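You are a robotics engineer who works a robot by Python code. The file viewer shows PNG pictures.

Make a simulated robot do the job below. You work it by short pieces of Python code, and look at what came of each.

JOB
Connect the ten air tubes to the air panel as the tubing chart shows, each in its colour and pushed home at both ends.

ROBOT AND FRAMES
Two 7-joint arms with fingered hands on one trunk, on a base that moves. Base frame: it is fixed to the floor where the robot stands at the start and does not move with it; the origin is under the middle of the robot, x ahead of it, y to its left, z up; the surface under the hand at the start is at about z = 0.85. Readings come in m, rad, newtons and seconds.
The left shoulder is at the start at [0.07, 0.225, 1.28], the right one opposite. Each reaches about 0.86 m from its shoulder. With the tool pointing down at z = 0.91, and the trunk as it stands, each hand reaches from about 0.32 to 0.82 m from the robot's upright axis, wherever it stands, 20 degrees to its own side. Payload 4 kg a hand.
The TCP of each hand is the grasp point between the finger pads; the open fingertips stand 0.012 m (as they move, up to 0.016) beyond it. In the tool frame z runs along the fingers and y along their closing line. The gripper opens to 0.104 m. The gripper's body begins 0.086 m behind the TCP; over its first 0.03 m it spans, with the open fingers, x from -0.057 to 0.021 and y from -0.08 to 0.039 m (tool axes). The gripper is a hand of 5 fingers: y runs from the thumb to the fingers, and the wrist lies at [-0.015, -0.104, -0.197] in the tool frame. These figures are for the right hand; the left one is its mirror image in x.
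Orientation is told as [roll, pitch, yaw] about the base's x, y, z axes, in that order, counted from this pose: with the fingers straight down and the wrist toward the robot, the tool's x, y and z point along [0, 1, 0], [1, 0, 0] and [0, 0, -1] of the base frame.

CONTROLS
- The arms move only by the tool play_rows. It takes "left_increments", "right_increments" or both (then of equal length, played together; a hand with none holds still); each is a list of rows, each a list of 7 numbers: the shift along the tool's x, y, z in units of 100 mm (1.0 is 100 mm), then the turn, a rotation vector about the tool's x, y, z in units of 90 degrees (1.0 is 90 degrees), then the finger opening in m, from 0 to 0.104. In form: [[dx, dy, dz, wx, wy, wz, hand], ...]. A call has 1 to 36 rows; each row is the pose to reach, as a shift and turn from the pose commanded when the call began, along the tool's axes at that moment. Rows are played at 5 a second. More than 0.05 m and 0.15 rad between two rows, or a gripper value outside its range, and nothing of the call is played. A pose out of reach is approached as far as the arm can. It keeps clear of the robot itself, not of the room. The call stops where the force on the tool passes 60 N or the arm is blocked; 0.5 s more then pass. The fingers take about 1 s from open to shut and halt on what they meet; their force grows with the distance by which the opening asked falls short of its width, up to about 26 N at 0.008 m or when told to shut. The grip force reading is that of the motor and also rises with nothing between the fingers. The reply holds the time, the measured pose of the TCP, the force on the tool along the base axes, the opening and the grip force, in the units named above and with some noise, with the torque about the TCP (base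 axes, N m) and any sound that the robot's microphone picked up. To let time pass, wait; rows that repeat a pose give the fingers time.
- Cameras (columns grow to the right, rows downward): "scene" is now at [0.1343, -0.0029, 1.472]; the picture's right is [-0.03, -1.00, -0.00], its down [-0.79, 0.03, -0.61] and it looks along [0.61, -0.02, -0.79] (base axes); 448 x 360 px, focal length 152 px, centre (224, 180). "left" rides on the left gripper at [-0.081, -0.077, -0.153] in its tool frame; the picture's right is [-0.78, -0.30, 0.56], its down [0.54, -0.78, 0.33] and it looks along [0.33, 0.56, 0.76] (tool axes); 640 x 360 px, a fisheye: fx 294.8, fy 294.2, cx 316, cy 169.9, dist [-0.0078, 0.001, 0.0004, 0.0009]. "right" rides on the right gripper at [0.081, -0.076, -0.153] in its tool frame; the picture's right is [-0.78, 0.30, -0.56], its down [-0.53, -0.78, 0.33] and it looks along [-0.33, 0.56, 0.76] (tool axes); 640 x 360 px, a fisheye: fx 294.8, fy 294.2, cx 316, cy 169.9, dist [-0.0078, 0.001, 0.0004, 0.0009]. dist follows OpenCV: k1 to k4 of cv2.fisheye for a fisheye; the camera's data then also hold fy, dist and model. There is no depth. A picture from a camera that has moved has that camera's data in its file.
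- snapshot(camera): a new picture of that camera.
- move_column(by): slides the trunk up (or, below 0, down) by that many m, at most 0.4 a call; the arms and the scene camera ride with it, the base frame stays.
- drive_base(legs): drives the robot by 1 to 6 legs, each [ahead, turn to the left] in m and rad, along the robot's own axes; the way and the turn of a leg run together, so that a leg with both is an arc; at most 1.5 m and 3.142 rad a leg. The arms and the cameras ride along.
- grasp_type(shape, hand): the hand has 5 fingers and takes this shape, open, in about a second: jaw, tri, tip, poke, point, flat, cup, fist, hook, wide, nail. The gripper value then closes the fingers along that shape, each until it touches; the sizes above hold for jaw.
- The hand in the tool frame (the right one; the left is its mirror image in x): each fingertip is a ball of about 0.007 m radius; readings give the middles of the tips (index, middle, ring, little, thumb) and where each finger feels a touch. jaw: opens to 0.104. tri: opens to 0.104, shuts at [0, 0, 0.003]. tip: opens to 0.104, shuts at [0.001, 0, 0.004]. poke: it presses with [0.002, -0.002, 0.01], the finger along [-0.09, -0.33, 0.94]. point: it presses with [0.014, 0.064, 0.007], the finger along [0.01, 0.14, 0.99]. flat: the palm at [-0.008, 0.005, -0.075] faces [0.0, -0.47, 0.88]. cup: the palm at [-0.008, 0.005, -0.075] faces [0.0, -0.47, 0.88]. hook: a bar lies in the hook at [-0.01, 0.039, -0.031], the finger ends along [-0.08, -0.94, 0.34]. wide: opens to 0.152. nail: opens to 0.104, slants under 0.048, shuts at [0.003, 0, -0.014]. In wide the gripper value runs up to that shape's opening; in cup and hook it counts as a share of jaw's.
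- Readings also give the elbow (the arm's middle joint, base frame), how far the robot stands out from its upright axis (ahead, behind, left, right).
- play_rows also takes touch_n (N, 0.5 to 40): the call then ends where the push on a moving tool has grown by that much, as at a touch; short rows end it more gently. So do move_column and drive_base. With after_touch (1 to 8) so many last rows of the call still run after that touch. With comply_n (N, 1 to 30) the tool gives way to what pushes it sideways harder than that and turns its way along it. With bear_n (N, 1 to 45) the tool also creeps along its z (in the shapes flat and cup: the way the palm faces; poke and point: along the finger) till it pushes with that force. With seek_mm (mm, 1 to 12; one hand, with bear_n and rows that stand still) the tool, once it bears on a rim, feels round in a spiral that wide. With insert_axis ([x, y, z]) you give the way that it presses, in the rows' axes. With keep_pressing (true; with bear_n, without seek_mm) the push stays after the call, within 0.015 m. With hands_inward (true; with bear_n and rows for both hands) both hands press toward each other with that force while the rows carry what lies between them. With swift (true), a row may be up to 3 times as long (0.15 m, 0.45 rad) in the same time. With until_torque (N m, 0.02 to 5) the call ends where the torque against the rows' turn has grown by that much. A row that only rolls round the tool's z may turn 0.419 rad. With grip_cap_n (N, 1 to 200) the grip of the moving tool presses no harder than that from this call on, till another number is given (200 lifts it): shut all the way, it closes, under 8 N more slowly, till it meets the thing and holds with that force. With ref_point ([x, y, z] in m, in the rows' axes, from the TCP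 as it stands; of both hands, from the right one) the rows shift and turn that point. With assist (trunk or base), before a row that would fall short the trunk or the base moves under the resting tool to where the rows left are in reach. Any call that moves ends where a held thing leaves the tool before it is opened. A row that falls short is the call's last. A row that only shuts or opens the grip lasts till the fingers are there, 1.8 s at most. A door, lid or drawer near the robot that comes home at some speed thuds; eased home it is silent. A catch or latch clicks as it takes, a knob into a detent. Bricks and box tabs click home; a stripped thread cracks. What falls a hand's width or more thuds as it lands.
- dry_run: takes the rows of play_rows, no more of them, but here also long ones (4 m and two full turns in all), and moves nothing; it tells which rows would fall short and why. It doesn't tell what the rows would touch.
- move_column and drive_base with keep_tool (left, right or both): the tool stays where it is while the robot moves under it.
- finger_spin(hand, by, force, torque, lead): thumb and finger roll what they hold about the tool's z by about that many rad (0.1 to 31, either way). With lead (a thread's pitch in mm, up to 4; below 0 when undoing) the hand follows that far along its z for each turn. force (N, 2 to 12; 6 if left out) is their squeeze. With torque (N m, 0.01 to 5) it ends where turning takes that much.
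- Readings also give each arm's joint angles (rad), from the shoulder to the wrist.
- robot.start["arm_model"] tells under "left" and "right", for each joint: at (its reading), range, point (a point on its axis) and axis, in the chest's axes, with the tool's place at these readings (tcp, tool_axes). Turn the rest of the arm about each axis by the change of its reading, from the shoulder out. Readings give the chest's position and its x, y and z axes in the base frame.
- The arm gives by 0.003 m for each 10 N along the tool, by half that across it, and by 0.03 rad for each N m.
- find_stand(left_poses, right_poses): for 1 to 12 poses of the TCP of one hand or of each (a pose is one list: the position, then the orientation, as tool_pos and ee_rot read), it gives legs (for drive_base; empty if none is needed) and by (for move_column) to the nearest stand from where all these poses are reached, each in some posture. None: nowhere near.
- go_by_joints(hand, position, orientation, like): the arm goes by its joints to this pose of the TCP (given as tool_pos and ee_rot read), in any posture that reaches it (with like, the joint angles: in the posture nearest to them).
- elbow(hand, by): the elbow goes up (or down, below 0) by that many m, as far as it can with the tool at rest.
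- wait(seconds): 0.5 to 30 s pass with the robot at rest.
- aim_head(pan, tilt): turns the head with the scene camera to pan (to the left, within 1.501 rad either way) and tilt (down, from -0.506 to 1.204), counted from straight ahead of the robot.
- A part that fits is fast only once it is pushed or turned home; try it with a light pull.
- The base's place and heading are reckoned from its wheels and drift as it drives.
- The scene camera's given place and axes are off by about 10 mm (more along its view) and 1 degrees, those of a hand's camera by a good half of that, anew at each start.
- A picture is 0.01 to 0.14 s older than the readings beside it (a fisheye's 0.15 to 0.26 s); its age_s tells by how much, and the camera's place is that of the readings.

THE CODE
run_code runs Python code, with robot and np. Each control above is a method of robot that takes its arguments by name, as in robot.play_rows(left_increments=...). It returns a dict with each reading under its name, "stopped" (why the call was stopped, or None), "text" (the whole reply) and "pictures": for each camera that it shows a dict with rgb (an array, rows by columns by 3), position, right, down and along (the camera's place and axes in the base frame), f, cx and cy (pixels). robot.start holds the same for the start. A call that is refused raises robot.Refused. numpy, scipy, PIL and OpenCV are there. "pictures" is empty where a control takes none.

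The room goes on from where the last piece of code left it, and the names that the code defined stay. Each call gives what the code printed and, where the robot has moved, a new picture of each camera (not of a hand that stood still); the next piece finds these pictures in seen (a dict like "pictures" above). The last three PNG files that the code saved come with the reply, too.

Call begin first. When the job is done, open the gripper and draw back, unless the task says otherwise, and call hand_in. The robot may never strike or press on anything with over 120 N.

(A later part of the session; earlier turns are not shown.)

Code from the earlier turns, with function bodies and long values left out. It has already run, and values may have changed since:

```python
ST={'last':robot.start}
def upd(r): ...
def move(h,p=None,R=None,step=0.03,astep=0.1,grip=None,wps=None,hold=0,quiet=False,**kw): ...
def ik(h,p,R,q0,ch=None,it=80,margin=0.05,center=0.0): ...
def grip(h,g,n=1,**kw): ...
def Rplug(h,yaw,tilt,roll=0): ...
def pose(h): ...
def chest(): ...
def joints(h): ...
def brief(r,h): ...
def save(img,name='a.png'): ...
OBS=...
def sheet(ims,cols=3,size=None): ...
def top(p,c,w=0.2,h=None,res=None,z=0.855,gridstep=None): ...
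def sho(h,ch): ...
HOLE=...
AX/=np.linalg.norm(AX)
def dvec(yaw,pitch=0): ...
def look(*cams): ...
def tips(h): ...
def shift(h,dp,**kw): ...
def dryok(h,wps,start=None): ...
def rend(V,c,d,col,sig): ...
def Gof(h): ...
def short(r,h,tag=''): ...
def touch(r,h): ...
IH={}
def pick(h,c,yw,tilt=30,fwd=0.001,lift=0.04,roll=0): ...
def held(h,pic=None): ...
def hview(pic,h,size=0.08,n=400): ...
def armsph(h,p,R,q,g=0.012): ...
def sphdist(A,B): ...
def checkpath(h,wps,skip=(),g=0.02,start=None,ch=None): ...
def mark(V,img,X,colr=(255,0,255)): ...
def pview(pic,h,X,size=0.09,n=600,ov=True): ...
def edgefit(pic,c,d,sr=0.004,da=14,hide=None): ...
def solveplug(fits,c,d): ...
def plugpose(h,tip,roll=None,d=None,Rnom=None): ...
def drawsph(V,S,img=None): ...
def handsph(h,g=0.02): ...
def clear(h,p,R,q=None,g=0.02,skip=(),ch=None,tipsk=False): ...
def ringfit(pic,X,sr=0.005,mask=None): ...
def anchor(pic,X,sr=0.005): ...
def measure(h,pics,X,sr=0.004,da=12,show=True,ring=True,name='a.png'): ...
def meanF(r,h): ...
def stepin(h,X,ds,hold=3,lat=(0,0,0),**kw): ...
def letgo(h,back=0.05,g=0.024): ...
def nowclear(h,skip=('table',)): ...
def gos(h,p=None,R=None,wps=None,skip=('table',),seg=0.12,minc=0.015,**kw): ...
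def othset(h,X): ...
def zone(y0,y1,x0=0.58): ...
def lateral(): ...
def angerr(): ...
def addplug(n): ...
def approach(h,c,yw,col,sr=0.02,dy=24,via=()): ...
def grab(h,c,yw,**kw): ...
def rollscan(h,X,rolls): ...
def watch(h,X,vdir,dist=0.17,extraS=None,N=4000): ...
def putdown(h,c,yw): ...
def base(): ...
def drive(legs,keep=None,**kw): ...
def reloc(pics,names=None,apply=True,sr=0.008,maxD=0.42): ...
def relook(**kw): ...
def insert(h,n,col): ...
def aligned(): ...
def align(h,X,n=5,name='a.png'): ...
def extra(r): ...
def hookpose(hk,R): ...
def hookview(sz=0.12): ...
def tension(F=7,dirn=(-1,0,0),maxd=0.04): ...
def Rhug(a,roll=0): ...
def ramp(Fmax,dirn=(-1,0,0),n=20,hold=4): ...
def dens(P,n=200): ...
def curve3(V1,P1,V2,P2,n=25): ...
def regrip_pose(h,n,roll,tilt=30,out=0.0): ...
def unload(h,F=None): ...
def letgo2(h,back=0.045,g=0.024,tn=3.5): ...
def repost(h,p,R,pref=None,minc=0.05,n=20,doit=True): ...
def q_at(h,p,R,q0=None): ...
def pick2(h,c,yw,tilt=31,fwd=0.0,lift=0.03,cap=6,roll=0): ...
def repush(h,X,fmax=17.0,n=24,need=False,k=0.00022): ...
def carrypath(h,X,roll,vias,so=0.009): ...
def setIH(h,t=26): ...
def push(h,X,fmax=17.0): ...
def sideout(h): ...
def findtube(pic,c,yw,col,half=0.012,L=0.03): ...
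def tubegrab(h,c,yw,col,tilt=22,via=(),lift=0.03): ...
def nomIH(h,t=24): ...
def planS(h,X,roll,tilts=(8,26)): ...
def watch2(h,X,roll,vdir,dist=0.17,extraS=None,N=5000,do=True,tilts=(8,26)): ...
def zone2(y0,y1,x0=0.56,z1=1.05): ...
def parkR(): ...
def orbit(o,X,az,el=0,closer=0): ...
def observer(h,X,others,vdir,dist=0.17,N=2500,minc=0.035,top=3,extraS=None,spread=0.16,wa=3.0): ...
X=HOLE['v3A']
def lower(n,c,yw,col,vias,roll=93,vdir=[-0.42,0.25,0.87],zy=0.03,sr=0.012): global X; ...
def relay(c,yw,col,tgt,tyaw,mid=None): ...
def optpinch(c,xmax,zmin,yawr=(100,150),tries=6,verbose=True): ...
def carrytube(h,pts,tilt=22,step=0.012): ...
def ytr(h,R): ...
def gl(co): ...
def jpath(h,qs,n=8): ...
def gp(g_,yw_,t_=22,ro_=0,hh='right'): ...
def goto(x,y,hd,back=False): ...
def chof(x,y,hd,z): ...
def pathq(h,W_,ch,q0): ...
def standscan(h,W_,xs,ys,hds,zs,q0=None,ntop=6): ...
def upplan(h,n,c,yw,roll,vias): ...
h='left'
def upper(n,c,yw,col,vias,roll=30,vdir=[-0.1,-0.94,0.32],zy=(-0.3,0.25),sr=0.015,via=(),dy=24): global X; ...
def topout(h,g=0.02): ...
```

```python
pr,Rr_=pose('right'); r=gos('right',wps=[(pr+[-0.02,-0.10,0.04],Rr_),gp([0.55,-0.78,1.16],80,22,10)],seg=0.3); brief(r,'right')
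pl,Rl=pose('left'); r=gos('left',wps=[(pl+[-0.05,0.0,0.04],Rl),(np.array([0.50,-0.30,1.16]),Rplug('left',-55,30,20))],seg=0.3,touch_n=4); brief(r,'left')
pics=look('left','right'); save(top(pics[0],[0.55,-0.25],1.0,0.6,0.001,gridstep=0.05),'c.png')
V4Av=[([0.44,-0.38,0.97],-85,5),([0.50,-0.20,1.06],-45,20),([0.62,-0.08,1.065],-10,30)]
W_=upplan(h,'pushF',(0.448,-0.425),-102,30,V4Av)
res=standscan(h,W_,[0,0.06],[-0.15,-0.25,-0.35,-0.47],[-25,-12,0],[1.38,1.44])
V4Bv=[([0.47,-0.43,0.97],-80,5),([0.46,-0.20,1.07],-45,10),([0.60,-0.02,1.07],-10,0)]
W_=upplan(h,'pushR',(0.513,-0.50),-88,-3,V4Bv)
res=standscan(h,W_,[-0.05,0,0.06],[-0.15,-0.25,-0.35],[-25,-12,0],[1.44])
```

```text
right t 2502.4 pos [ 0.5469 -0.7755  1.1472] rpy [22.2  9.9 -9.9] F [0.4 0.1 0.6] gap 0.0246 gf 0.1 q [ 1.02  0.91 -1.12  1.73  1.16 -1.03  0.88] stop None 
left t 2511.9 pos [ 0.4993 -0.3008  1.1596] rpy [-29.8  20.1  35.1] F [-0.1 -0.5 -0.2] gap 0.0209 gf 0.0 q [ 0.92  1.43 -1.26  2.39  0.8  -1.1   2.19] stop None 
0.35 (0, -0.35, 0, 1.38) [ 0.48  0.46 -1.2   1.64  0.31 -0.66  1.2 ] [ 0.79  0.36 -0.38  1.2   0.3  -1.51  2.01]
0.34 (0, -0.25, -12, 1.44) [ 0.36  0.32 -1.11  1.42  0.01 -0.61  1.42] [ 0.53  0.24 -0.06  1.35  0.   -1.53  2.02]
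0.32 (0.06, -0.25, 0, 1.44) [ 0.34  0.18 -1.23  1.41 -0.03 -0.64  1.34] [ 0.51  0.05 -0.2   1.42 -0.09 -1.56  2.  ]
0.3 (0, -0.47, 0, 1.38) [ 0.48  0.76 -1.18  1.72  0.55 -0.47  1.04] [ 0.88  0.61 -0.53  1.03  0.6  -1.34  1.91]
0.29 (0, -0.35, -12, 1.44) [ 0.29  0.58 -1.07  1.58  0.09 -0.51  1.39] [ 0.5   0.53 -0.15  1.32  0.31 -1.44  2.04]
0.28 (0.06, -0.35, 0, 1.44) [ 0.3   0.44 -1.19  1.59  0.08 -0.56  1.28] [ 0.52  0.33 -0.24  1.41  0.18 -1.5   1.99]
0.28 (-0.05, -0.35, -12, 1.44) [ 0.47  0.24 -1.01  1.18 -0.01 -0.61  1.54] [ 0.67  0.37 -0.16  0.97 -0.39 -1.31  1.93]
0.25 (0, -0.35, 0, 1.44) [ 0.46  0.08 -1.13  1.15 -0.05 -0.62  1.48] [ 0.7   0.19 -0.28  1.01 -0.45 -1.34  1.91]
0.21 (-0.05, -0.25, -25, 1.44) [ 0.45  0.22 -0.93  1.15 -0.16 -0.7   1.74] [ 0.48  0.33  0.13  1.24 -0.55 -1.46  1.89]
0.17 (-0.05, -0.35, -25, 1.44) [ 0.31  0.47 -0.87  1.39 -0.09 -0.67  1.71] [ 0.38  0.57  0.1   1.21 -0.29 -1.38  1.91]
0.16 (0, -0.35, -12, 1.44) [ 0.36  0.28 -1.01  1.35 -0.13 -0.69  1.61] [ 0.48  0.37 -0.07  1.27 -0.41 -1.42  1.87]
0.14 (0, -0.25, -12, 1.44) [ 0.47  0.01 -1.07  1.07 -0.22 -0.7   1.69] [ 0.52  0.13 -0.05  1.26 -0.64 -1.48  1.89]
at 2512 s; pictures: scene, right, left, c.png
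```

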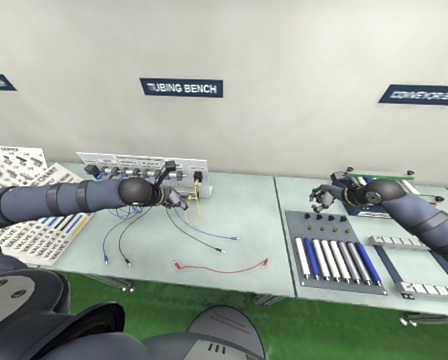

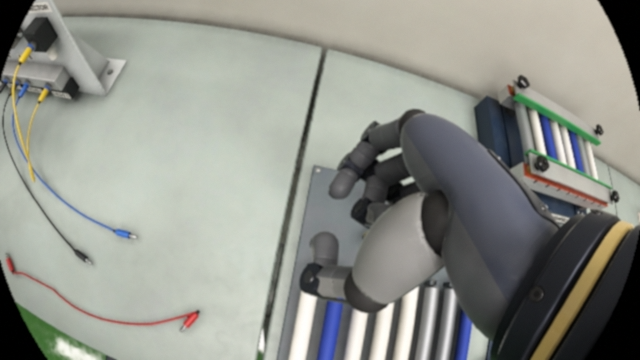

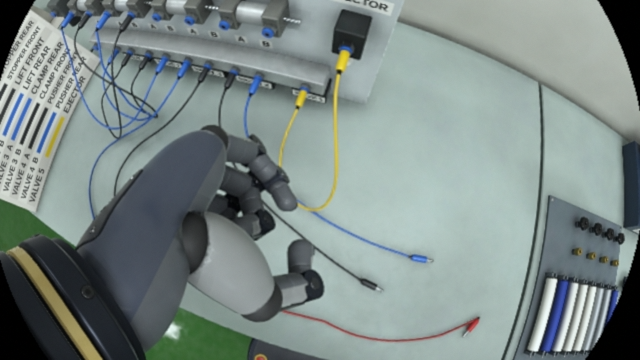

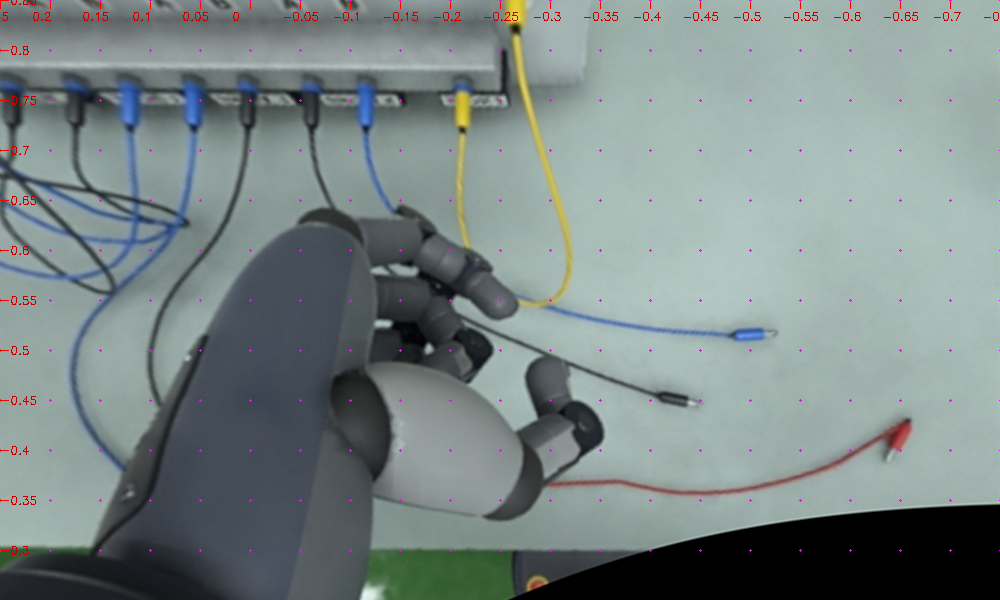

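```python
OBS['yl1']=([0.53,-0.315,0.875],[0.68,-0.215,0.97]); OBS['yl2']=([0.58,-0.31,0.97],[0.68,-0.27,1.065])
r=goto(0.02,-0.30,0); upd(robot.aim_head(pan=0.15,tilt=0.8))
brief(r,'left'); brief(r,'right'); print(base(),nowclear('left'),nowclear('right'))
W_=[(np.array([0.58,-0.15,1.11]),Rplug('left',-35,38,10))]; print(dryok(h,W_),checkpath(h,W_)); r=gos(h,wps=W_,seg=0.3)
relook(sr=0.014); relook(sr=0.006); print(base())
```

```text
base [ 0.024  -0.2992  0.0268  1.4399] None 
left t 2522.3 pos [ 0.4479 -0.0342  1.1595] rpy [-29.8  20.2  47.3] F [ 0.6 -0.4  0.4] gap 0.0209 gf 0.1 q [ 0.92  1.43 -1.25  2.38  0.8  -1.1   2.19] stop None 
right t 2522.3 pos [ 0.594  -0.4883  1.1472] rpy [22.2 10.   1.6] F [-0.5 -0.9 -1.1] gap 0.0246 gf 0.0 q [ 1.01  0.91 -1.12  1.73  1.16 -1.03  0.89] stop None 
[ 0.0241 -0.2997  0.0865  1.4399] (0.232, 'p_stopF', 2) (0.188, 'panel', 3)
(True, 'every row is in reach') ((0.111, 'yl2', 14), 0.0, array([ 0.68,  0.71, -1.06,  2.01,  0.22, -1.45,  2.32]))
reloc: too few 2
reloc [ 0.0061 -0.0019 -0.0019] n 4 err px 0.04
[ 0.0187 -0.2977  0.1859  1.4402]
at 2526 s; pictures: scene, right, left
```

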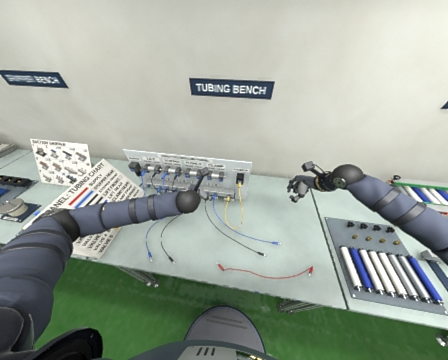

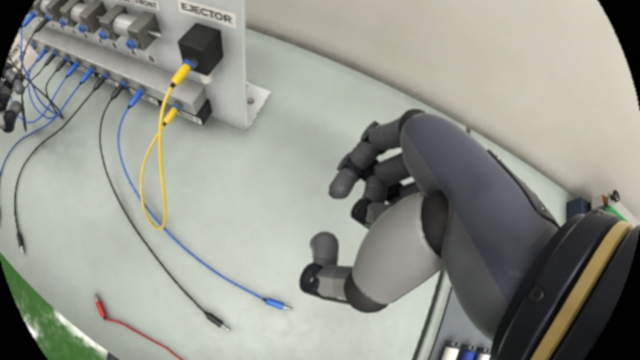

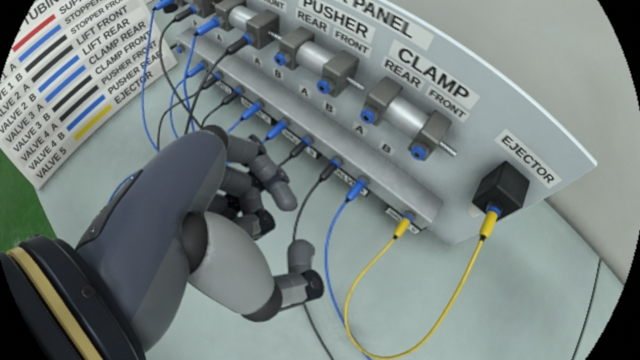

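```python
gos('right',wps=[gp([0.58,-0.66,1.17],80,22,10)],seg=0.3)
upper('pushF',(0.45,-0.425),-102,'black',[([0.44,-0.39,0.97],-85,5),([0.49,-0.21,1.06],-45,20),([0.62,-0.08,1.065],-10,30)],roll=30,zy=(-0.12,0.25),via=[(np.array([0.44,-0.30,1.06]),Rplug('left',-80,30,5))])
```

```text
plug black [ 0.4505 -0.4217  0.856 ] -103.0 ncc 0.913
left t 2532.9 pos [ 0.4572 -0.3867  0.8907] rpy [-30.   -0.2 -11.8] F [-0.1  0.1  0.1] gap 0.0209 gf 0.1 q [ 0.76  0.3  -1.75  1.4  -0.04 -0.55  1.94] stop None 
every row is in reach ((0.029, 'yl1', 6), 0.0, array([ 0.61,  0.3 , -0.41,  1.34,  0.21, -1.49,  2.13]))
down G [ 0.4503 -0.4219  0.8584] F [-0.2 -0.3 -0.1] gap 0.0205 gf 0.0 touch  [-, [0.0024, -0.0209, -0.0065]] STOP stopped in row 6 (left hand): the force on the tool changed by as much
shut G [ 0.4503 -0.4224  0.8574] F [0.1 1.1 3.1] gap 0.0071 gf 4.6 touch  [[-0.0033, 0.0047, -0.0129], [-0.0002, -0.0087, -0.012]] 
8mm G [ 0.451  -0.4225  0.8643] F [-0.1 -0.2  0. ] gap 0.0063 gf 3.4 touch  [[-0.0028, 0.0035, -0.0127], [-0.0016, -0.0067, -0.0126]] 
lift G [ 0.4504 -0.4234  0.8874] F [0.  0.1 0.1] gap 0.0063 gf 3.6 touch  [[-0.0033, 0.0039, -0.0133], [-0.0013, -0.0077, -0.0133]] 
 G [ 0.5924 -0.0739  1.0668] F [-0.1 -0.2  0.1] gap 0.0052 gf 4.8 touch  [[-0.0041, 0.0036, -0.0123], [-0.0026, -0.0084, -0.0127]] 
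 G [ 0.6767 -0.0568  1.0623] F [ 0.2  0.1 -0.4] gap 0.0052 gf 5.1 touch  [[-0.004, 0.0035, -0.013], [-0.0016, -0.0082, -0.0133]] 
obs 2.12 [ 0.5977 -0.1408  1.1589] [-0.1  -0.94  0.32] 0.267 [ 0.8   0.08 -0.86  0.97  1.9  -1.06  2.07] 0.032
obs 2.18 [ 0.5957 -0.1385  1.1608] [-0.08 -0.95  0.29] 0.257 [ 0.85  0.03 -0.85  0.86  1.94 -1.2   2.16] 0.029
obs 2.18 [ 0.5373 -0.1114  1.1026] [-0.22 -0.89  0.41] 0.214 [ 0.84  0.02 -0.99  0.93  1.7  -1.17  1.92] 0.031
ring [(0.97, array([-0.3,  0.4, -0.1])), (0.92, array([ 1.5, -0.8, -1.8]))]
fits [(0.55, (0.7, -2.4, -6.6)), (0.53, (1.2, 0.1, 2.7))]
tip-hole mm: along -12.1  y -3.5 z 3.0 | plug yaw -6.4 pitch 5.0 | err 0.12 IH (array([-0.0014, -0.0019, -0.0106]), array([-0.8852, -0.1362,  0.4449]))
at 2560 s; pictures: scene, right, left, a.png
```

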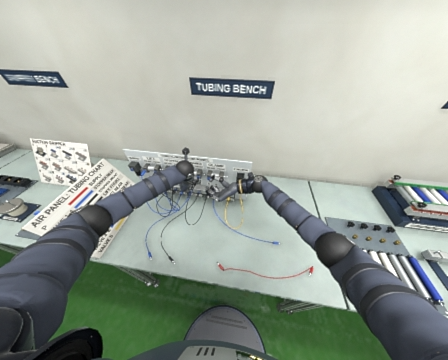

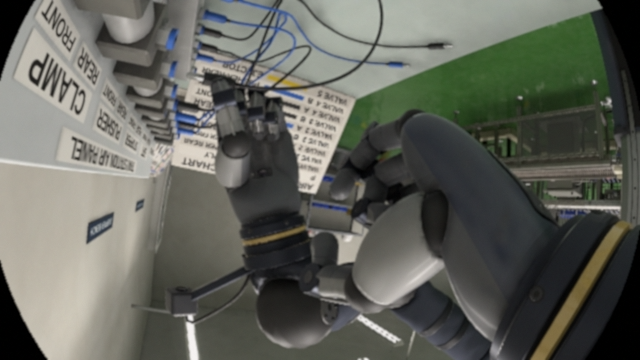

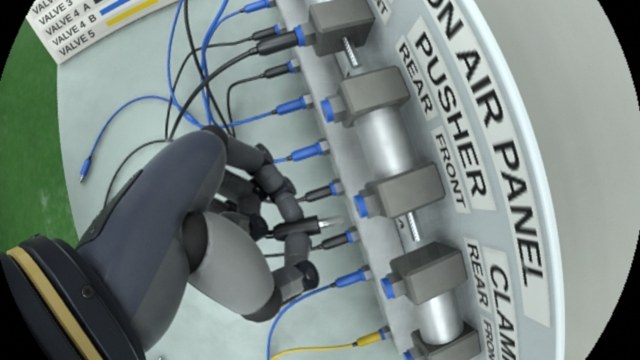

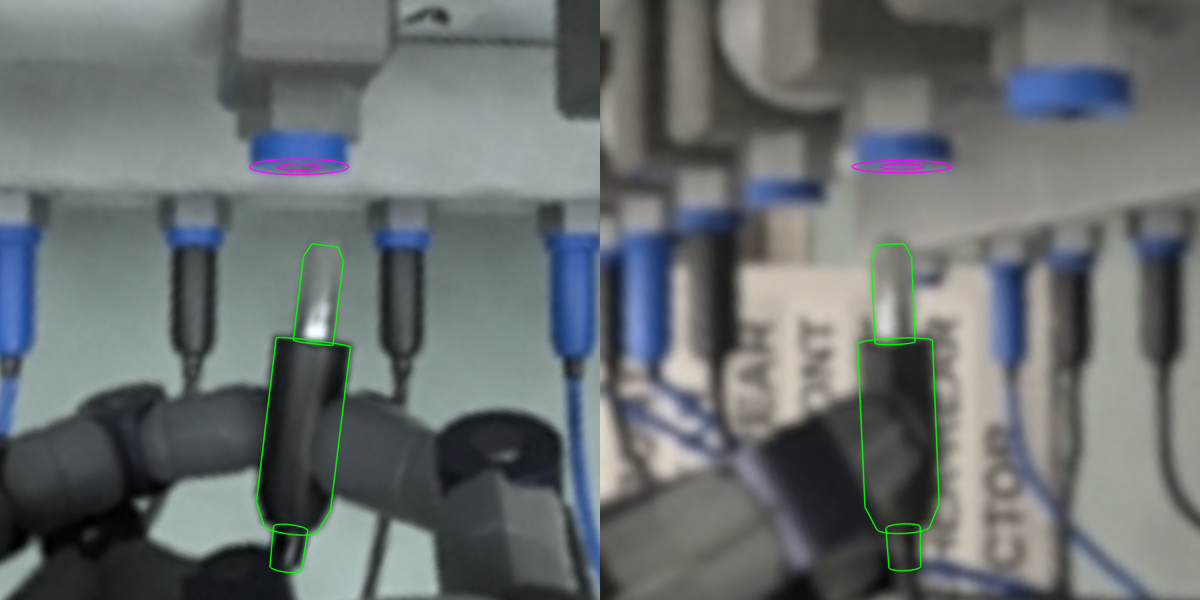

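```python
print(insert(h,'pushF','black') and topout(h))
```

```text
ring [(0.97, array([ 0.7, -0.6,  0.1])), (0.92, array([ 0.3, -0.4, -1. ]))]
fits [(0.58, (-0.6, 0.2, 0.3)), (0.55, (0.2, -0.0, -0.9))]
tip-hole mm: along -6.3  y 0.1 z 0.4 | plug yaw 0.4 pitch -0.9 | err 0.30 IH (array([-0.0012, -0.0018, -0.0109]), array([-0.8814, -0.1285,  0.4546]))
-0.9:0.5 0.5:-0.1 0.5:0.9 2.6:1.3 5.0:2.2 in  [[-0.0013, 0.0026, -0.0117], [-0.0058, -0.0078, -0.0096]]
0.2:4.3(2.1) 2.1:5.6(2.4) 3.1:4.7(1.7) 5.4:4.8(1.4) 5.5:7.2(0.8) 5.9:8.6(0.9) 4.8:10.5(0.4) 7.2:11.5(0.5) 7.4:12.4(0.6) 7.7:14.1(0.5) 8.1:14.9(0.7) 11.5:10.9(1.8)[heard: snap] 13.0:12.5(0.6) 13.1:15.3(0.5) 14.1:15.9(0.4) 14.6:16.9(0.8) 15.1:19.3(0.5) F [-19.3   0.7   0.1] gf 26.0 None  [[-0.0008, 0.0038, -0.0107], [-0.0023, -0.0069, -0.0099]]
HOME pushF
[0.3798 2.2727 0.22  ]
letgo G [ 0.6803 -0.0389  1.1028] F [ 0.4 -0.5  0. ] gap 0.0212 gf 0.1 touch None 
True
at 2594 s; pictures: scene, left, a.png, b.png
```

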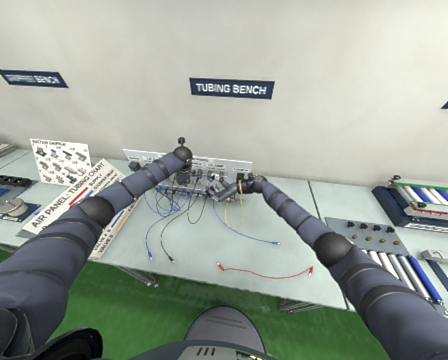

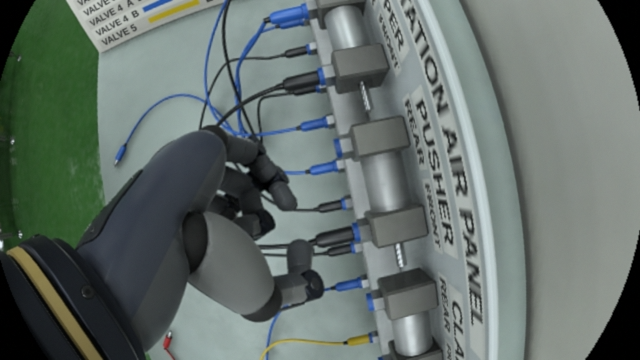

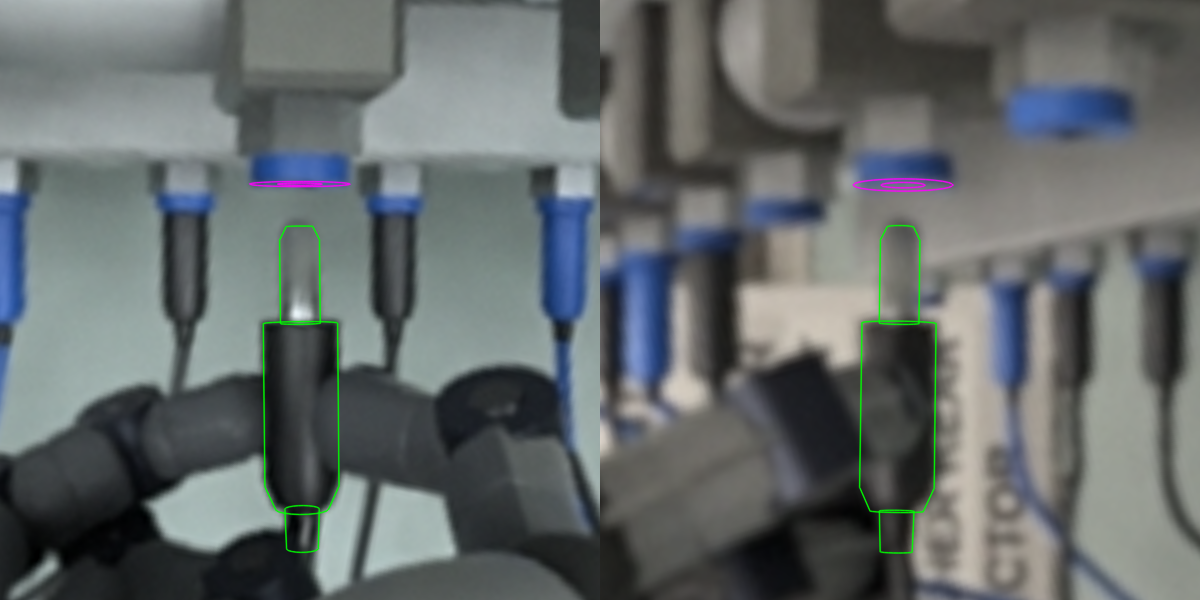

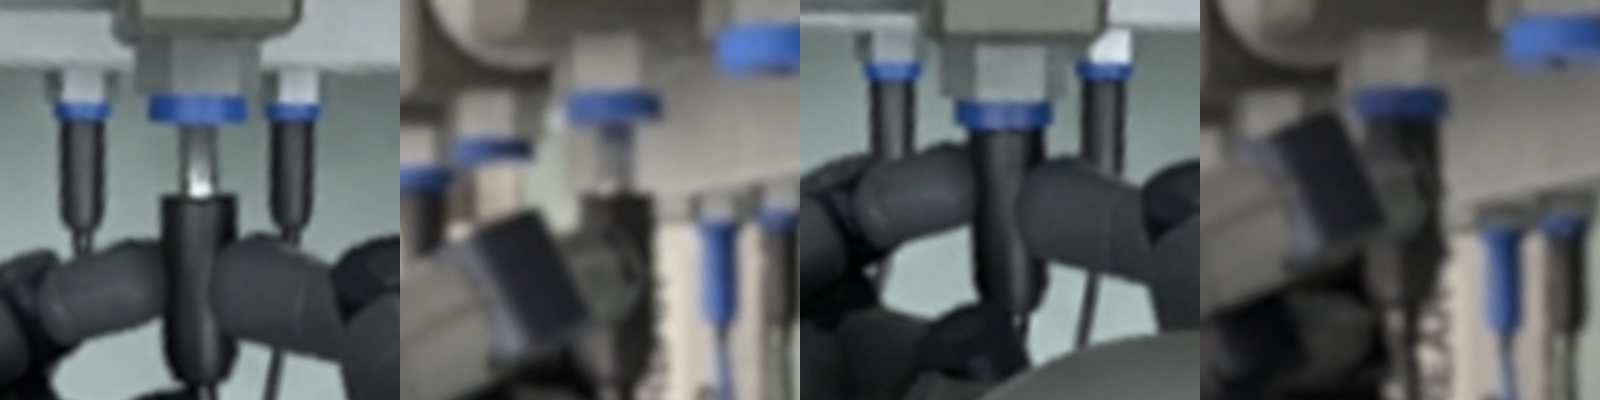

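```python
pr,Rr_=pose('right'); r=gos('right',wps=[(pr+[-0.03,-0.12,0.04],Rr_),gp([0.58,-0.66,1.17],80,22,10)],seg=0.3); brief(r,'right')
pl,Rl=pose('left'); r=gos('left',wps=[(pl+[-0.05,0.0,0.04],Rl),(np.array([0.48,-0.20,1.15]),Rplug('left',-60,30,15))],seg=0.3,touch_n=4); brief(r,'left')
pics=look('left','right'); save(top(pics[0],[0.55,-0.2],1.0,0.6,0.001,gridstep=0.05),'c.png')
nomIH(h,26); rollscan(h,HOLE['pushR'],[-15,-10,-5,0,5])
```

```text
right t 2601.7 pos [ 0.5779 -0.6561  1.1586] rpy [ 21.8   9.7 -10. ] F [-0.   0.4 -0.1] gap 0.0246 gf 0.2 q [ 0.91  1.23 -1.02  1.66  1.36 -0.93  0.72] stop None 
left t 2614.4 pos [ 0.4818 -0.1999  1.151 ] rpy [-30.2  15.3  30. ] F [-0.2 -0.1 -0.1] gap 0.0212 gf 0.1 q [ 0.9   0.84 -1.21  2.25  0.61 -1.4   2.07] stop None 
[(-15, (0.013, 'p_pushF', 15)), (-10, (0.016, 'p_pushF', 15)), (-5, (0.018, 'p_stopF', 3)), (0, (0.014, 'p_stopF', 3)), (5, (0.01, 'p_stopF', 3))]
at 2615 s; pictures: scene, right, left, c.png
```

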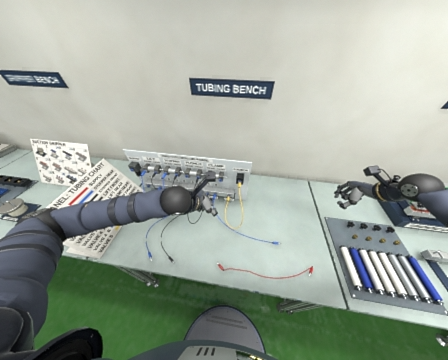

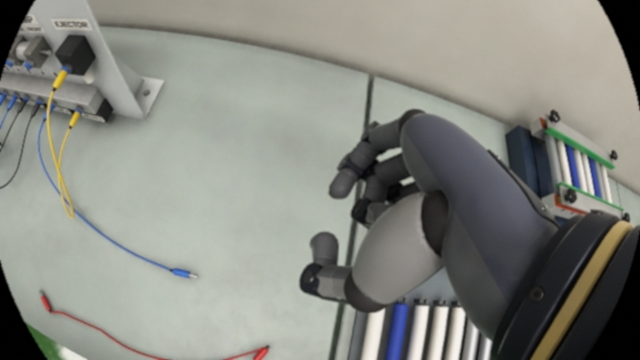

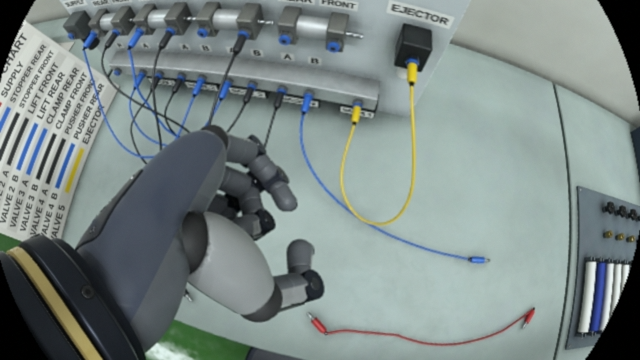

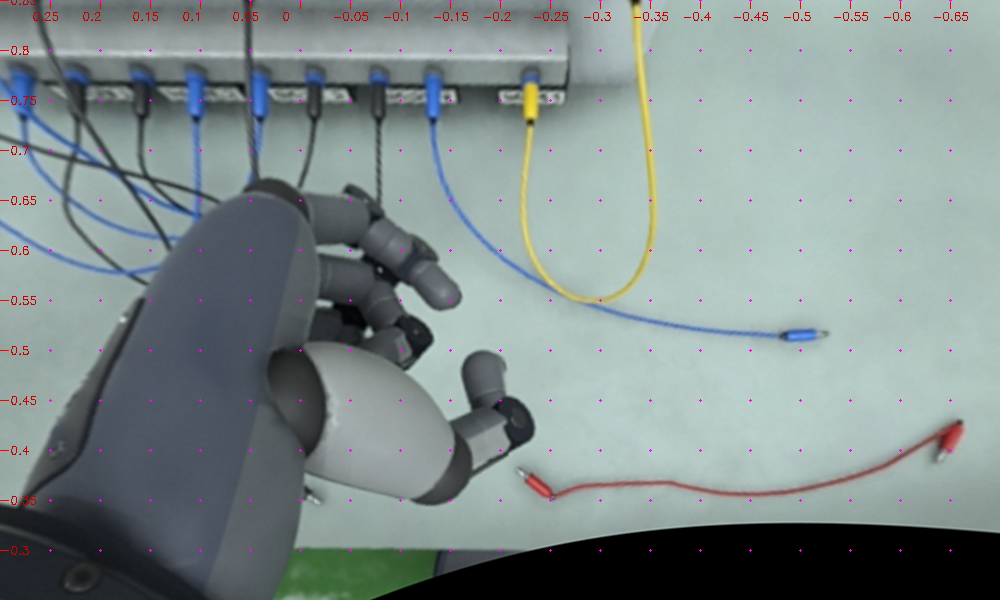

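```python
upper('pushR',(0.515,-0.50),-88,'blue',[([0.43,-0.45,0.92],-92,0),([0.42,-0.31,1.01],-70,5),([0.48,-0.14,1.09],-40,5),([0.62,0.0,1.085],-8,-2)],roll=-4,zy=(-0.14,0.25),via=[(np.array([0.46,-0.40,1.06]),Rplug('left',-80,30,5))])
```

```text
plug blue [ 0.5142 -0.4988  0.856 ] -88.7 ncc 0.981
left t 2619.6 pos [ 0.5152 -0.4592  0.8916] rpy [-30.   -0.3   2. ] F [ 0.7  0.3 -0.1] gap 0.0212 gf 0.1 q [ 0.7   0.   -1.59  1.06 -0.06 -0.67  1.99] stop None 
every row is in reach ((0.013, 'p_stopF', 2), 0.0, array([ 0.54,  0.07, -0.23,  1.25, -0.61, -1.45,  1.87]))
down G [ 0.5149 -0.4987  0.8678] F [-0.5  0.  -0.3] gap 0.0212 gf 0.1 touch None 
shut G [ 0.5143 -0.4991  0.8675] F [ 0.1 -0.1  0.4] gap 0.0001 gf 2.5 touch None 
8mm G [ 0.5151 -0.4984  0.8752] F [-0.4 -0.7  0.5] gap 0.0001 gf 4.8 touch None 
lift G [ 0.513  -0.4997  0.8994] F [-0.3 -0.1  0.5] gap 0.0001 gf 4.8 touch None
at 2627 s; pictures: scene, left, a.png
```

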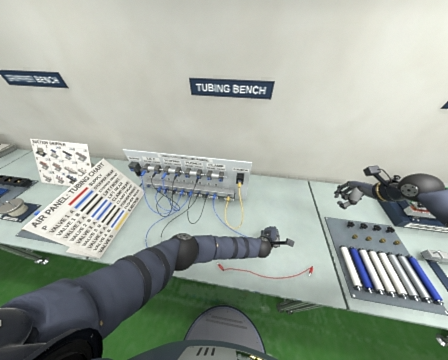

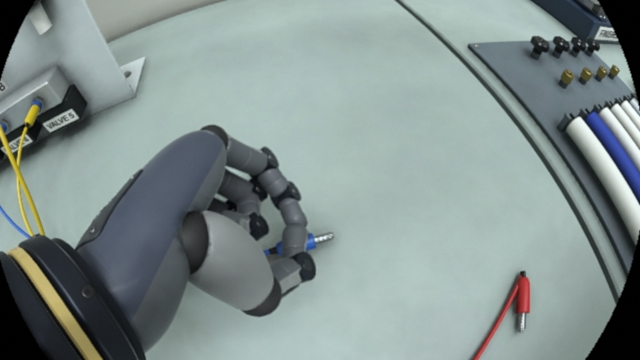

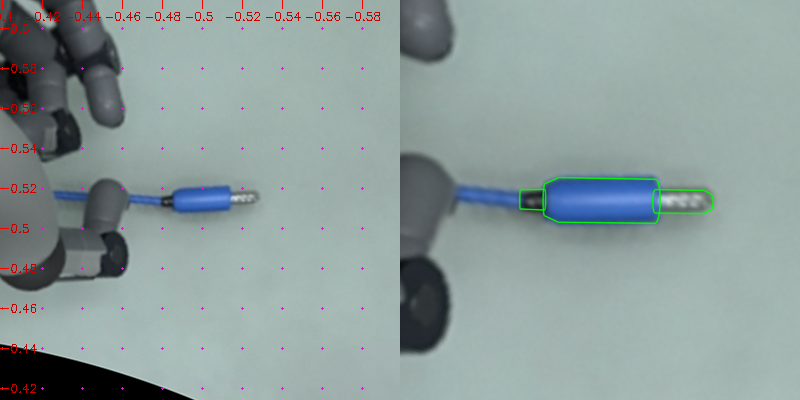

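```python
grip(h,0.024,3); c_=np.array([0.5142,-0.4988,0.856]); Rg=Rplug(h,-88.7,32); pg=c_-Rg@Gof(h)
print(dryok(h,[(pg+[0,0,0.01],Rg),(pg-[0,0,0.004],Rg)])); brief(ST['last'],h); print(ST['last']['left_elbow'] if 'left_elbow' in ST['last'] else ST['last'].keys())
```

```text
(False, "left hand would fall short: row 1, 2 (row 1: the arm would meet the robot's body; short by 0.008 m and 0.0 rad; the last pose is in reach with the trunk moved by -0.1 m; with assist the robot looks for a place from which the rows are in reach)")
left t 2628.4 pos [ 0.513  -0.5052  0.8861] rpy [-32.    0.2   1.4] F [-0.2  0.6 -0.5] gap 0.0241 gf 0.0 q [ 0.73 -0.15 -1.68  0.86 -0.05 -0.59  2.1 ] stop None 
[0.3566, -0.0494, 1.1956]
at 2628 s; pictures: scene, left
```

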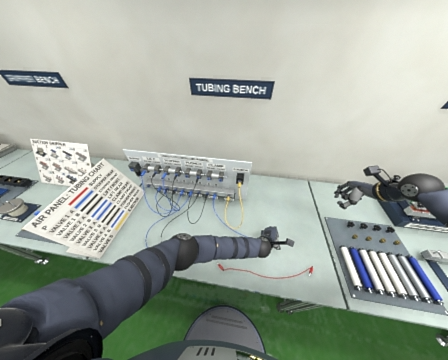

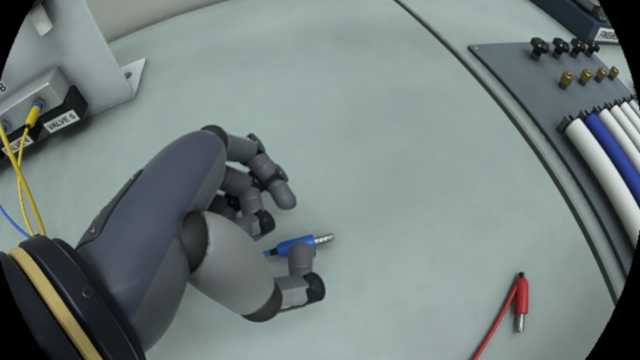

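```python
def upper2(n,vias,roll,vdir=[-0.1,-0.94,0.32],zy=(-0.3,0.25)):
    global X
    h='left'; X=HOLE[n]; setIH(h,26); W_=carrypath(h,X,roll,vias,so=0.012)
    r=gos(h,wps=W_[:-2],step=0.025,astep=0.12,seg=0.3,minc=0.008); short(r,h)
    if r['stopped']: return
    r=move(h,wps=W_[-2:],step=0.008,touch_n=3,quiet=True); short(r,h)
    if r['stopped']: return
    if watch2(h,X,roll,vdir,0.17,extraS=zone2(zy[0],zy[1],0.54),tilts=(20,32),N=8000):
        measure(h,look(h,'right'),X,sr=0.004,da=12)
shift(h,[0,0.03,0.02],step=0.01,quiet=True); r=upd(robot.move_column(by=-0.08,keep_tool='left')); brief(r,h)
c_,yw_=approach(h,(0.5142,-0.4988),-88.7,'blue',sr=0.01)
Rg=Rplug(h,yw_,32); pg=c_-Rg@Gof(h); ok,t=dryok(h,[(pg+[0,0,0.01],Rg),(pg-[0,0,0.004],Rg)]); print(t)
if ok: print(pick2(h,c_,yw_,tilt=32,cap=5))
```

```text
left t 2631.5 pos [ 0.5138 -0.4749  0.9068] rpy [-32.    0.2   1.5] F [-0.1  0.1  1.5] gap 0.0241 gf 0.0 q [ 0.87  0.07 -1.63  1.37  0.13 -0.87  1.97] stop None 
plug blue [ 0.5146 -0.4971  0.856 ] -91.1 ncc 0.985
left t 2633.4 pos [ 0.5141 -0.4585  0.8907] rpy [-30.1  -0.2   1.4] F [ 0.5 -0.1 -0.1] gap 0.0241 gf 0.1 q [ 0.85  0.1  -1.63  1.37  0.11 -0.87  1.95] stop None 
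every row is in reach
down G [ 0.5135 -0.4958  0.8574] F [-0.   0.3  1.3] gap 0.0242 gf 0.2 touch  [-, [0.0022, -0.0219, -0.0072]] STOP stopped in row 6 (left hand): the force on the tool changed by as much
shut G [ 0.5152 -0.4974  0.8576] F [0.3 0.2 2.7] gap 0.0066 gf 4.9 touch  [[-0.0023, 0.0059, -0.0128], [-0.0022, -0.0099, -0.0127]] 
8mm G [ 0.5134 -0.4978  0.8647] F [-0.5 -0.2  0. ] gap 0.0058 gf 3.1 touch  [[-0.0024, 0.0045, -0.0129], [-0.0033, -0.0072, -0.0135]] 
lift G [ 0.5159 -0.4966  0.8863] F [ 0.1 -0.4  0.2] gap 0.0058 gf 3.4 touch  [[-0.003, 0.0036, -0.0124], [-0.0033, -0.0072, -0.0132]] 
True
at 2642 s; pictures: scene, right, left, a.png
```

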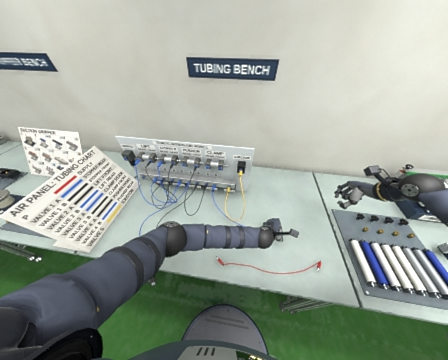

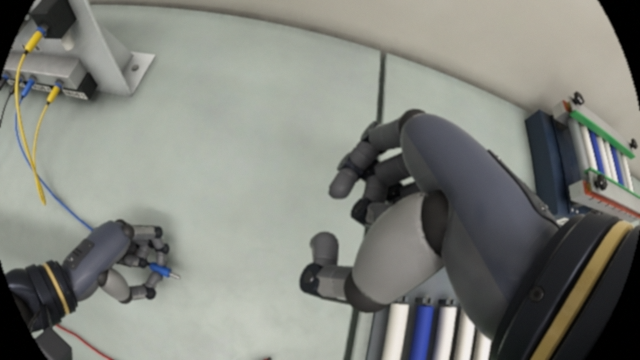

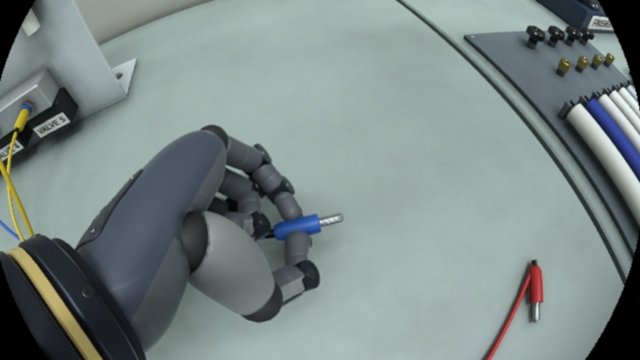

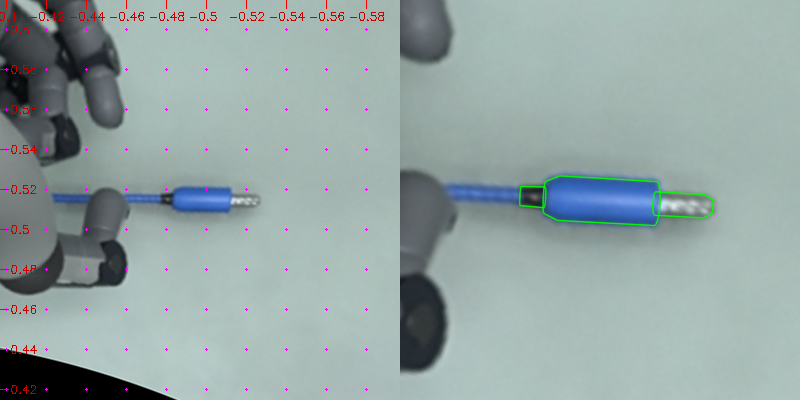

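```python
setIH(h,26); X=HOLE['pushR']
r=gos(h,wps=[plugpose(h,np.array([0.43,-0.45,0.92]),0,d=dvec(np.radians(-92))),plugpose(h,np.array([0.42,-0.33,0.96]),5,d=dvec(np.radians(-72)))],step=0.02,seg=0.3); short(r,h)
r=upd(robot.move_column(by=1.44-chest()[0][2])); short(r,h)
pics=look('left','right'); save(sheet(pics,1),'b.png')
```

```text
G [ 0.414  -0.3008  0.9638] F [-0.1  0.6  0.2] gap 0.0058 gf 2.5 touch  [[-0.0028, 0.0045, -0.0127], [-0.0018, -0.0068, -0.0135]] 
 G [ 0.4119 -0.303   1.0431] F [-0.3 -0.3  0.4] gap 0.0055 gf 2.9 touch  [[-0.0024, 0.0035, -0.0129], [-0.0024, -0.007, -0.0135]]
at 2648 s; pictures: scene, right, left, b.png
```

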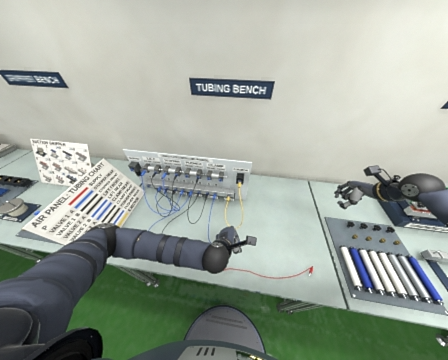

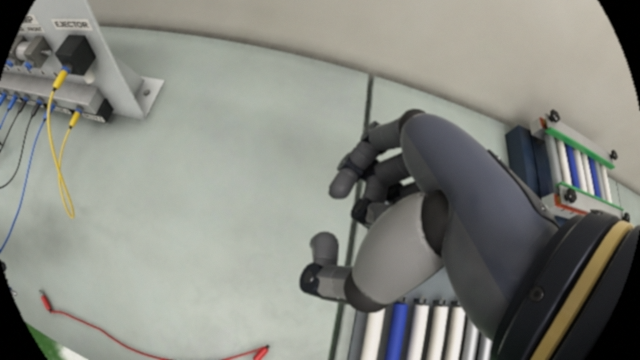

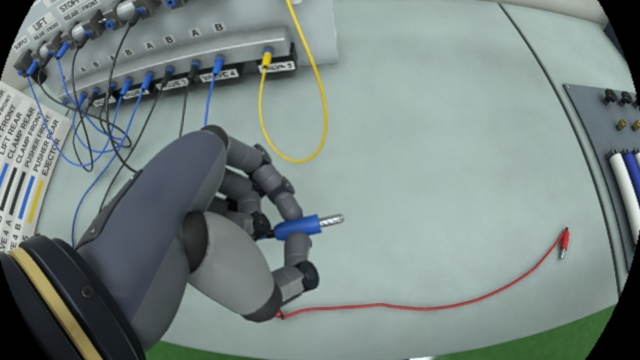

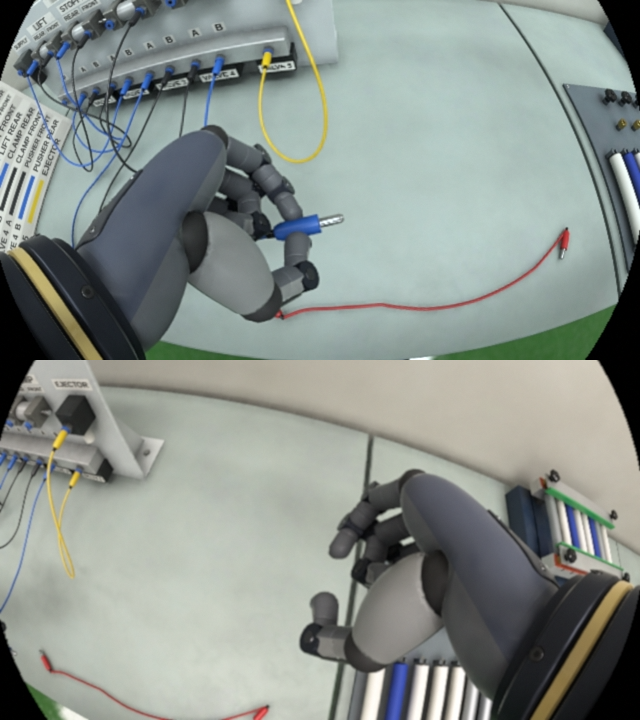

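```python
upper2('pushR',[([0.48,-0.14,1.09],-40,5),([0.62,0.0,1.085],-8,-2)],-4,zy=(-0.14,0.25))
```

```text
G [0.5927 0.003  1.0892] F [ 0.5 -0.3 -0.6] gap 0.0061 gf 2.6 touch  [[-0.0029, 0.0044, -0.0121], [-0.003, -0.0069, -0.0135]] 
 G [0.6773 0.0081 1.0624] F [-0.  -0.1 -0.4] gap 0.0061 gf 2.9 touch  [[-0.0032, 0.0035, -0.0133], [-0.0032, -0.0067, -0.0133]] 
no watch path
at 2656 s; pictures: scene, left
```

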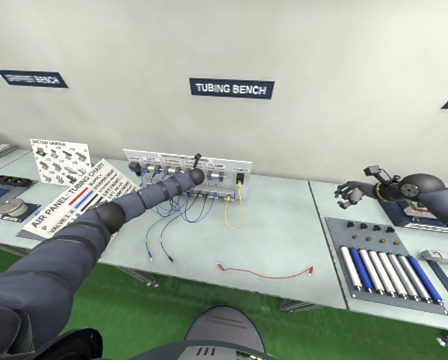

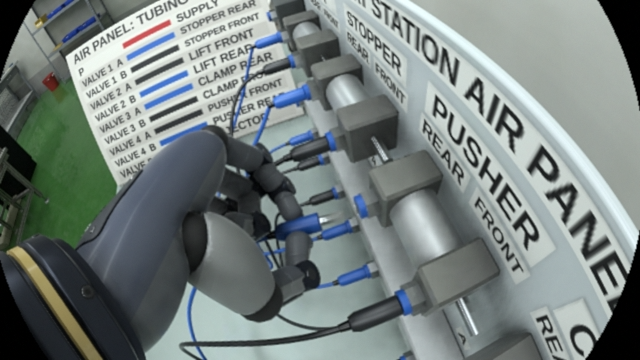

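```python
for vd in ([-0.1,-0.94,0.32],[-0.3,-0.9,0.3],[-0.15,-0.97,0.15]):
    print(vd); ob=watch2(h,X,-4,vd,0.2,extraS=zone2(-0.14,0.25,0.54),tilts=(20,32),N=12000,do=False)
print(planS(h,X,-4,(20,32))[1][0][[14,15,16,17,18,19]].round(3), np.round(joints(h),2))
```

```text
[-0.1, -0.94, 0.32]
obs 2.22 [ 0.5444 -0.1642  1.0723] [-0.15 -0.94  0.3 ] 0.314 [ 0.94  0.04 -1.05  1.    1.45 -1.42  2.59] 0.032
obs 2.32 [ 0.5427 -0.1954  1.1522] [-0.04 -0.95  0.3 ] 0.331 [ 0.94  0.08 -0.92  0.76  1.94 -1.57  1.8 ] 0.027
obs 2.34 [ 0.5625 -0.1543  1.1017] [-0.1  -0.96  0.25] 0.32 [ 0.98 -0.01 -0.99  0.82  1.65 -1.45  2.6 ] 0.031
[-0.3, -0.9, 0.3]
obs 1.87 [ 0.5272 -0.0864  1.0712] [-0.3  -0.92  0.26] 0.261 [ 0.74  0.   -1.01  1.02  1.54 -0.98  1.99] 0.03
obs 1.93 [ 0.5224 -0.122   1.0825] [-0.3  -0.91  0.3 ] 0.306 [ 0.68  0.14 -1.    1.19  1.56 -0.88  1.76] 0.029
obs 1.95 [ 0.508  -0.1238  1.0909] [-0.29 -0.9   0.32] 0.296 [ 0.75  0.13 -1.04  1.21  1.57 -1.05  2.02] 0.028
[-0.15, -0.97, 0.15]
obs 2.12 [ 0.5622 -0.108   1.0634] [-0.13 -0.96  0.26] 0.265 [ 0.91 -0.09 -1.    0.77  1.49 -1.23  2.28] 0.03
obs 2.4 [ 0.544  -0.1455  1.0833] [-0.22 -0.95  0.21] 0.326 [ 0.75  0.15 -1.    1.18  1.56 -1.05  2.34] 0.027
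obs 2.41 [ 0.5946 -0.1519  1.1079] [-0.12 -0.98  0.17] 0.34 [ 0.92  0.02 -0.91  0.82  1.73 -1.3   2.75] 0.03
[[ 0.649 -0.012  1.064]
 [ 0.637 -0.025  1.082]
 [ 0.621 -0.036  1.107]
 [ 0.585 -0.012  1.133]
 [ 0.571 -0.054  1.157]
 [ 0.54  -0.106  1.202]] [ 0.93  0.5  -1.2   1.24  0.22 -1.59  2.43]
at 2656 s; pictures: none, as the robot has not moved
```

```python
for b_ in [(0.02,-0.298,0,1.44),(0.06,-0.295,8,1.44),(0.05,-0.295,15,1.44),(0.08,-0.29,12,1.44),(0.03,-0.295,20,1.44)]:
    ch_=chof(*b_); q_,e_=ik(h,*plugpose(h,X+0.015*AX,-4),joints(h),ch=ch_,it=40,center=0.03); print(b_,q_.round(2),round(e_,4),sho('right',ch_).round(3))
```

```text
(0.02, -0.298, 0, 1.44) [ 0.92  0.42 -1.09  1.1   0.14 -1.55  2.34] 0.0 [ 0.09  -0.523  1.44 ]
(0.06, -0.295, 8, 1.44) [ 0.91  0.3  -1.13  1.15  0.09 -1.58  2.33] 0.0 [ 0.16  -0.508  1.44 ]
(0.05, -0.295, 15, 1.44) [ 0.99  0.07 -1.18  0.89  0.08 -1.47  2.29] 0.0 [ 0.176 -0.494  1.44 ]
(0.08, -0.29, 12, 1.44) [ 0.91  0.23 -1.16  1.16  0.07 -1.6   2.33] 0.0 [ 0.195 -0.496  1.44 ]
(0.03, -0.295, 20, 1.44) [ 1.09 -0.2  -1.22  0.45  0.11 -1.25  2.24] 0.0 [ 0.172 -0.483  1.44 ]
at 2656 s; pictures: none, as the robot has not moved
```

```python
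shift(h,[-0.02,0,0],step=0.007,quiet=True)
r=drive([[0.06,np.radians(11)]],keep='left'); brief(r,h); brief(r,'right')
relook(sr=0.006)
r=move(h,*plugpose(h,X-0.012*AX,-4),step=0.006,touch_n=3,quiet=True); short(r,h)
if watch2(h,X,-4,[-0.15,-0.95,0.25],0.18,extraS=zone2(-0.14,0.25,0.54),tilts=(20,32),N=12000):
    measure(h,look(h,'right'),X,sr=0.004,da=12)
```

```text
base [ 0.0787 -0.2919 11.0915  1.4413] None 
left t 2659.4 pos [0.6638 0.0078 1.0474] rpy [-26.1  -4.2  89.5] F [-0.3  0.6  0.2] gap 0.0061 gf 3.2 q [ 0.91  0.38 -1.28  1.4   0.16 -1.7   2.45] stop None 
right t 2659.4 pos [ 0.6954 -0.5388  1.1595] rpy [21.8  9.9  0.6] F [-0.1 -0.5 -0.6] gap 0.0246 gf 0.0 q [ 0.92  1.23 -1.03  1.67  1.36 -0.93  0.72] stop None 
reloc: too few 1
 G [0.6781 0.0073 1.0634] F [0.1 0.1 0.3] gap 0.0061 gf 3.0 touch  [[-0.0027, 0.0043, -0.0133], [-0.0032, -0.0074, -0.0129]] 
obs 2.32 [ 0.5462 -0.1104  1.0829] [-0.23 -0.94  0.25] 0.29 [ 0.55  0.42 -1.    1.53  1.51 -0.74  2.2 ] 0.026
obs 2.4 [ 0.5564 -0.1464  1.0785] [-0.06 -0.97  0.23] 0.286 [ 0.82  0.34 -1.04  1.29  1.67 -1.36  2.68] 0.027
obs 2.61 [ 0.5235 -0.1192  1.0644] [-0.3  -0.88  0.38] 0.285 [ 0.58  0.4  -1.01  1.64  1.14 -0.97  2.35] 0.034
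ring [(0.97, array([ 1.5, -0.4,  0. ])), (0.93, array([ 1.3, -0.4, -0. ]))]
fits [(0.51, (0.5, -0.9, -3.0)), (0.39, (1.0, 0.1, 1.5))]
tip-hole mm: along -11.0  y -1.7 z 1.9 | plug yaw -5.1 pitch 2.9 | err 0.26 IH (array([-0.0017, -0.0024, -0.011 ]), array([-0.9187, -0.0831,  0.3861]))
at 2667 s; pictures: scene, right, a.png
```

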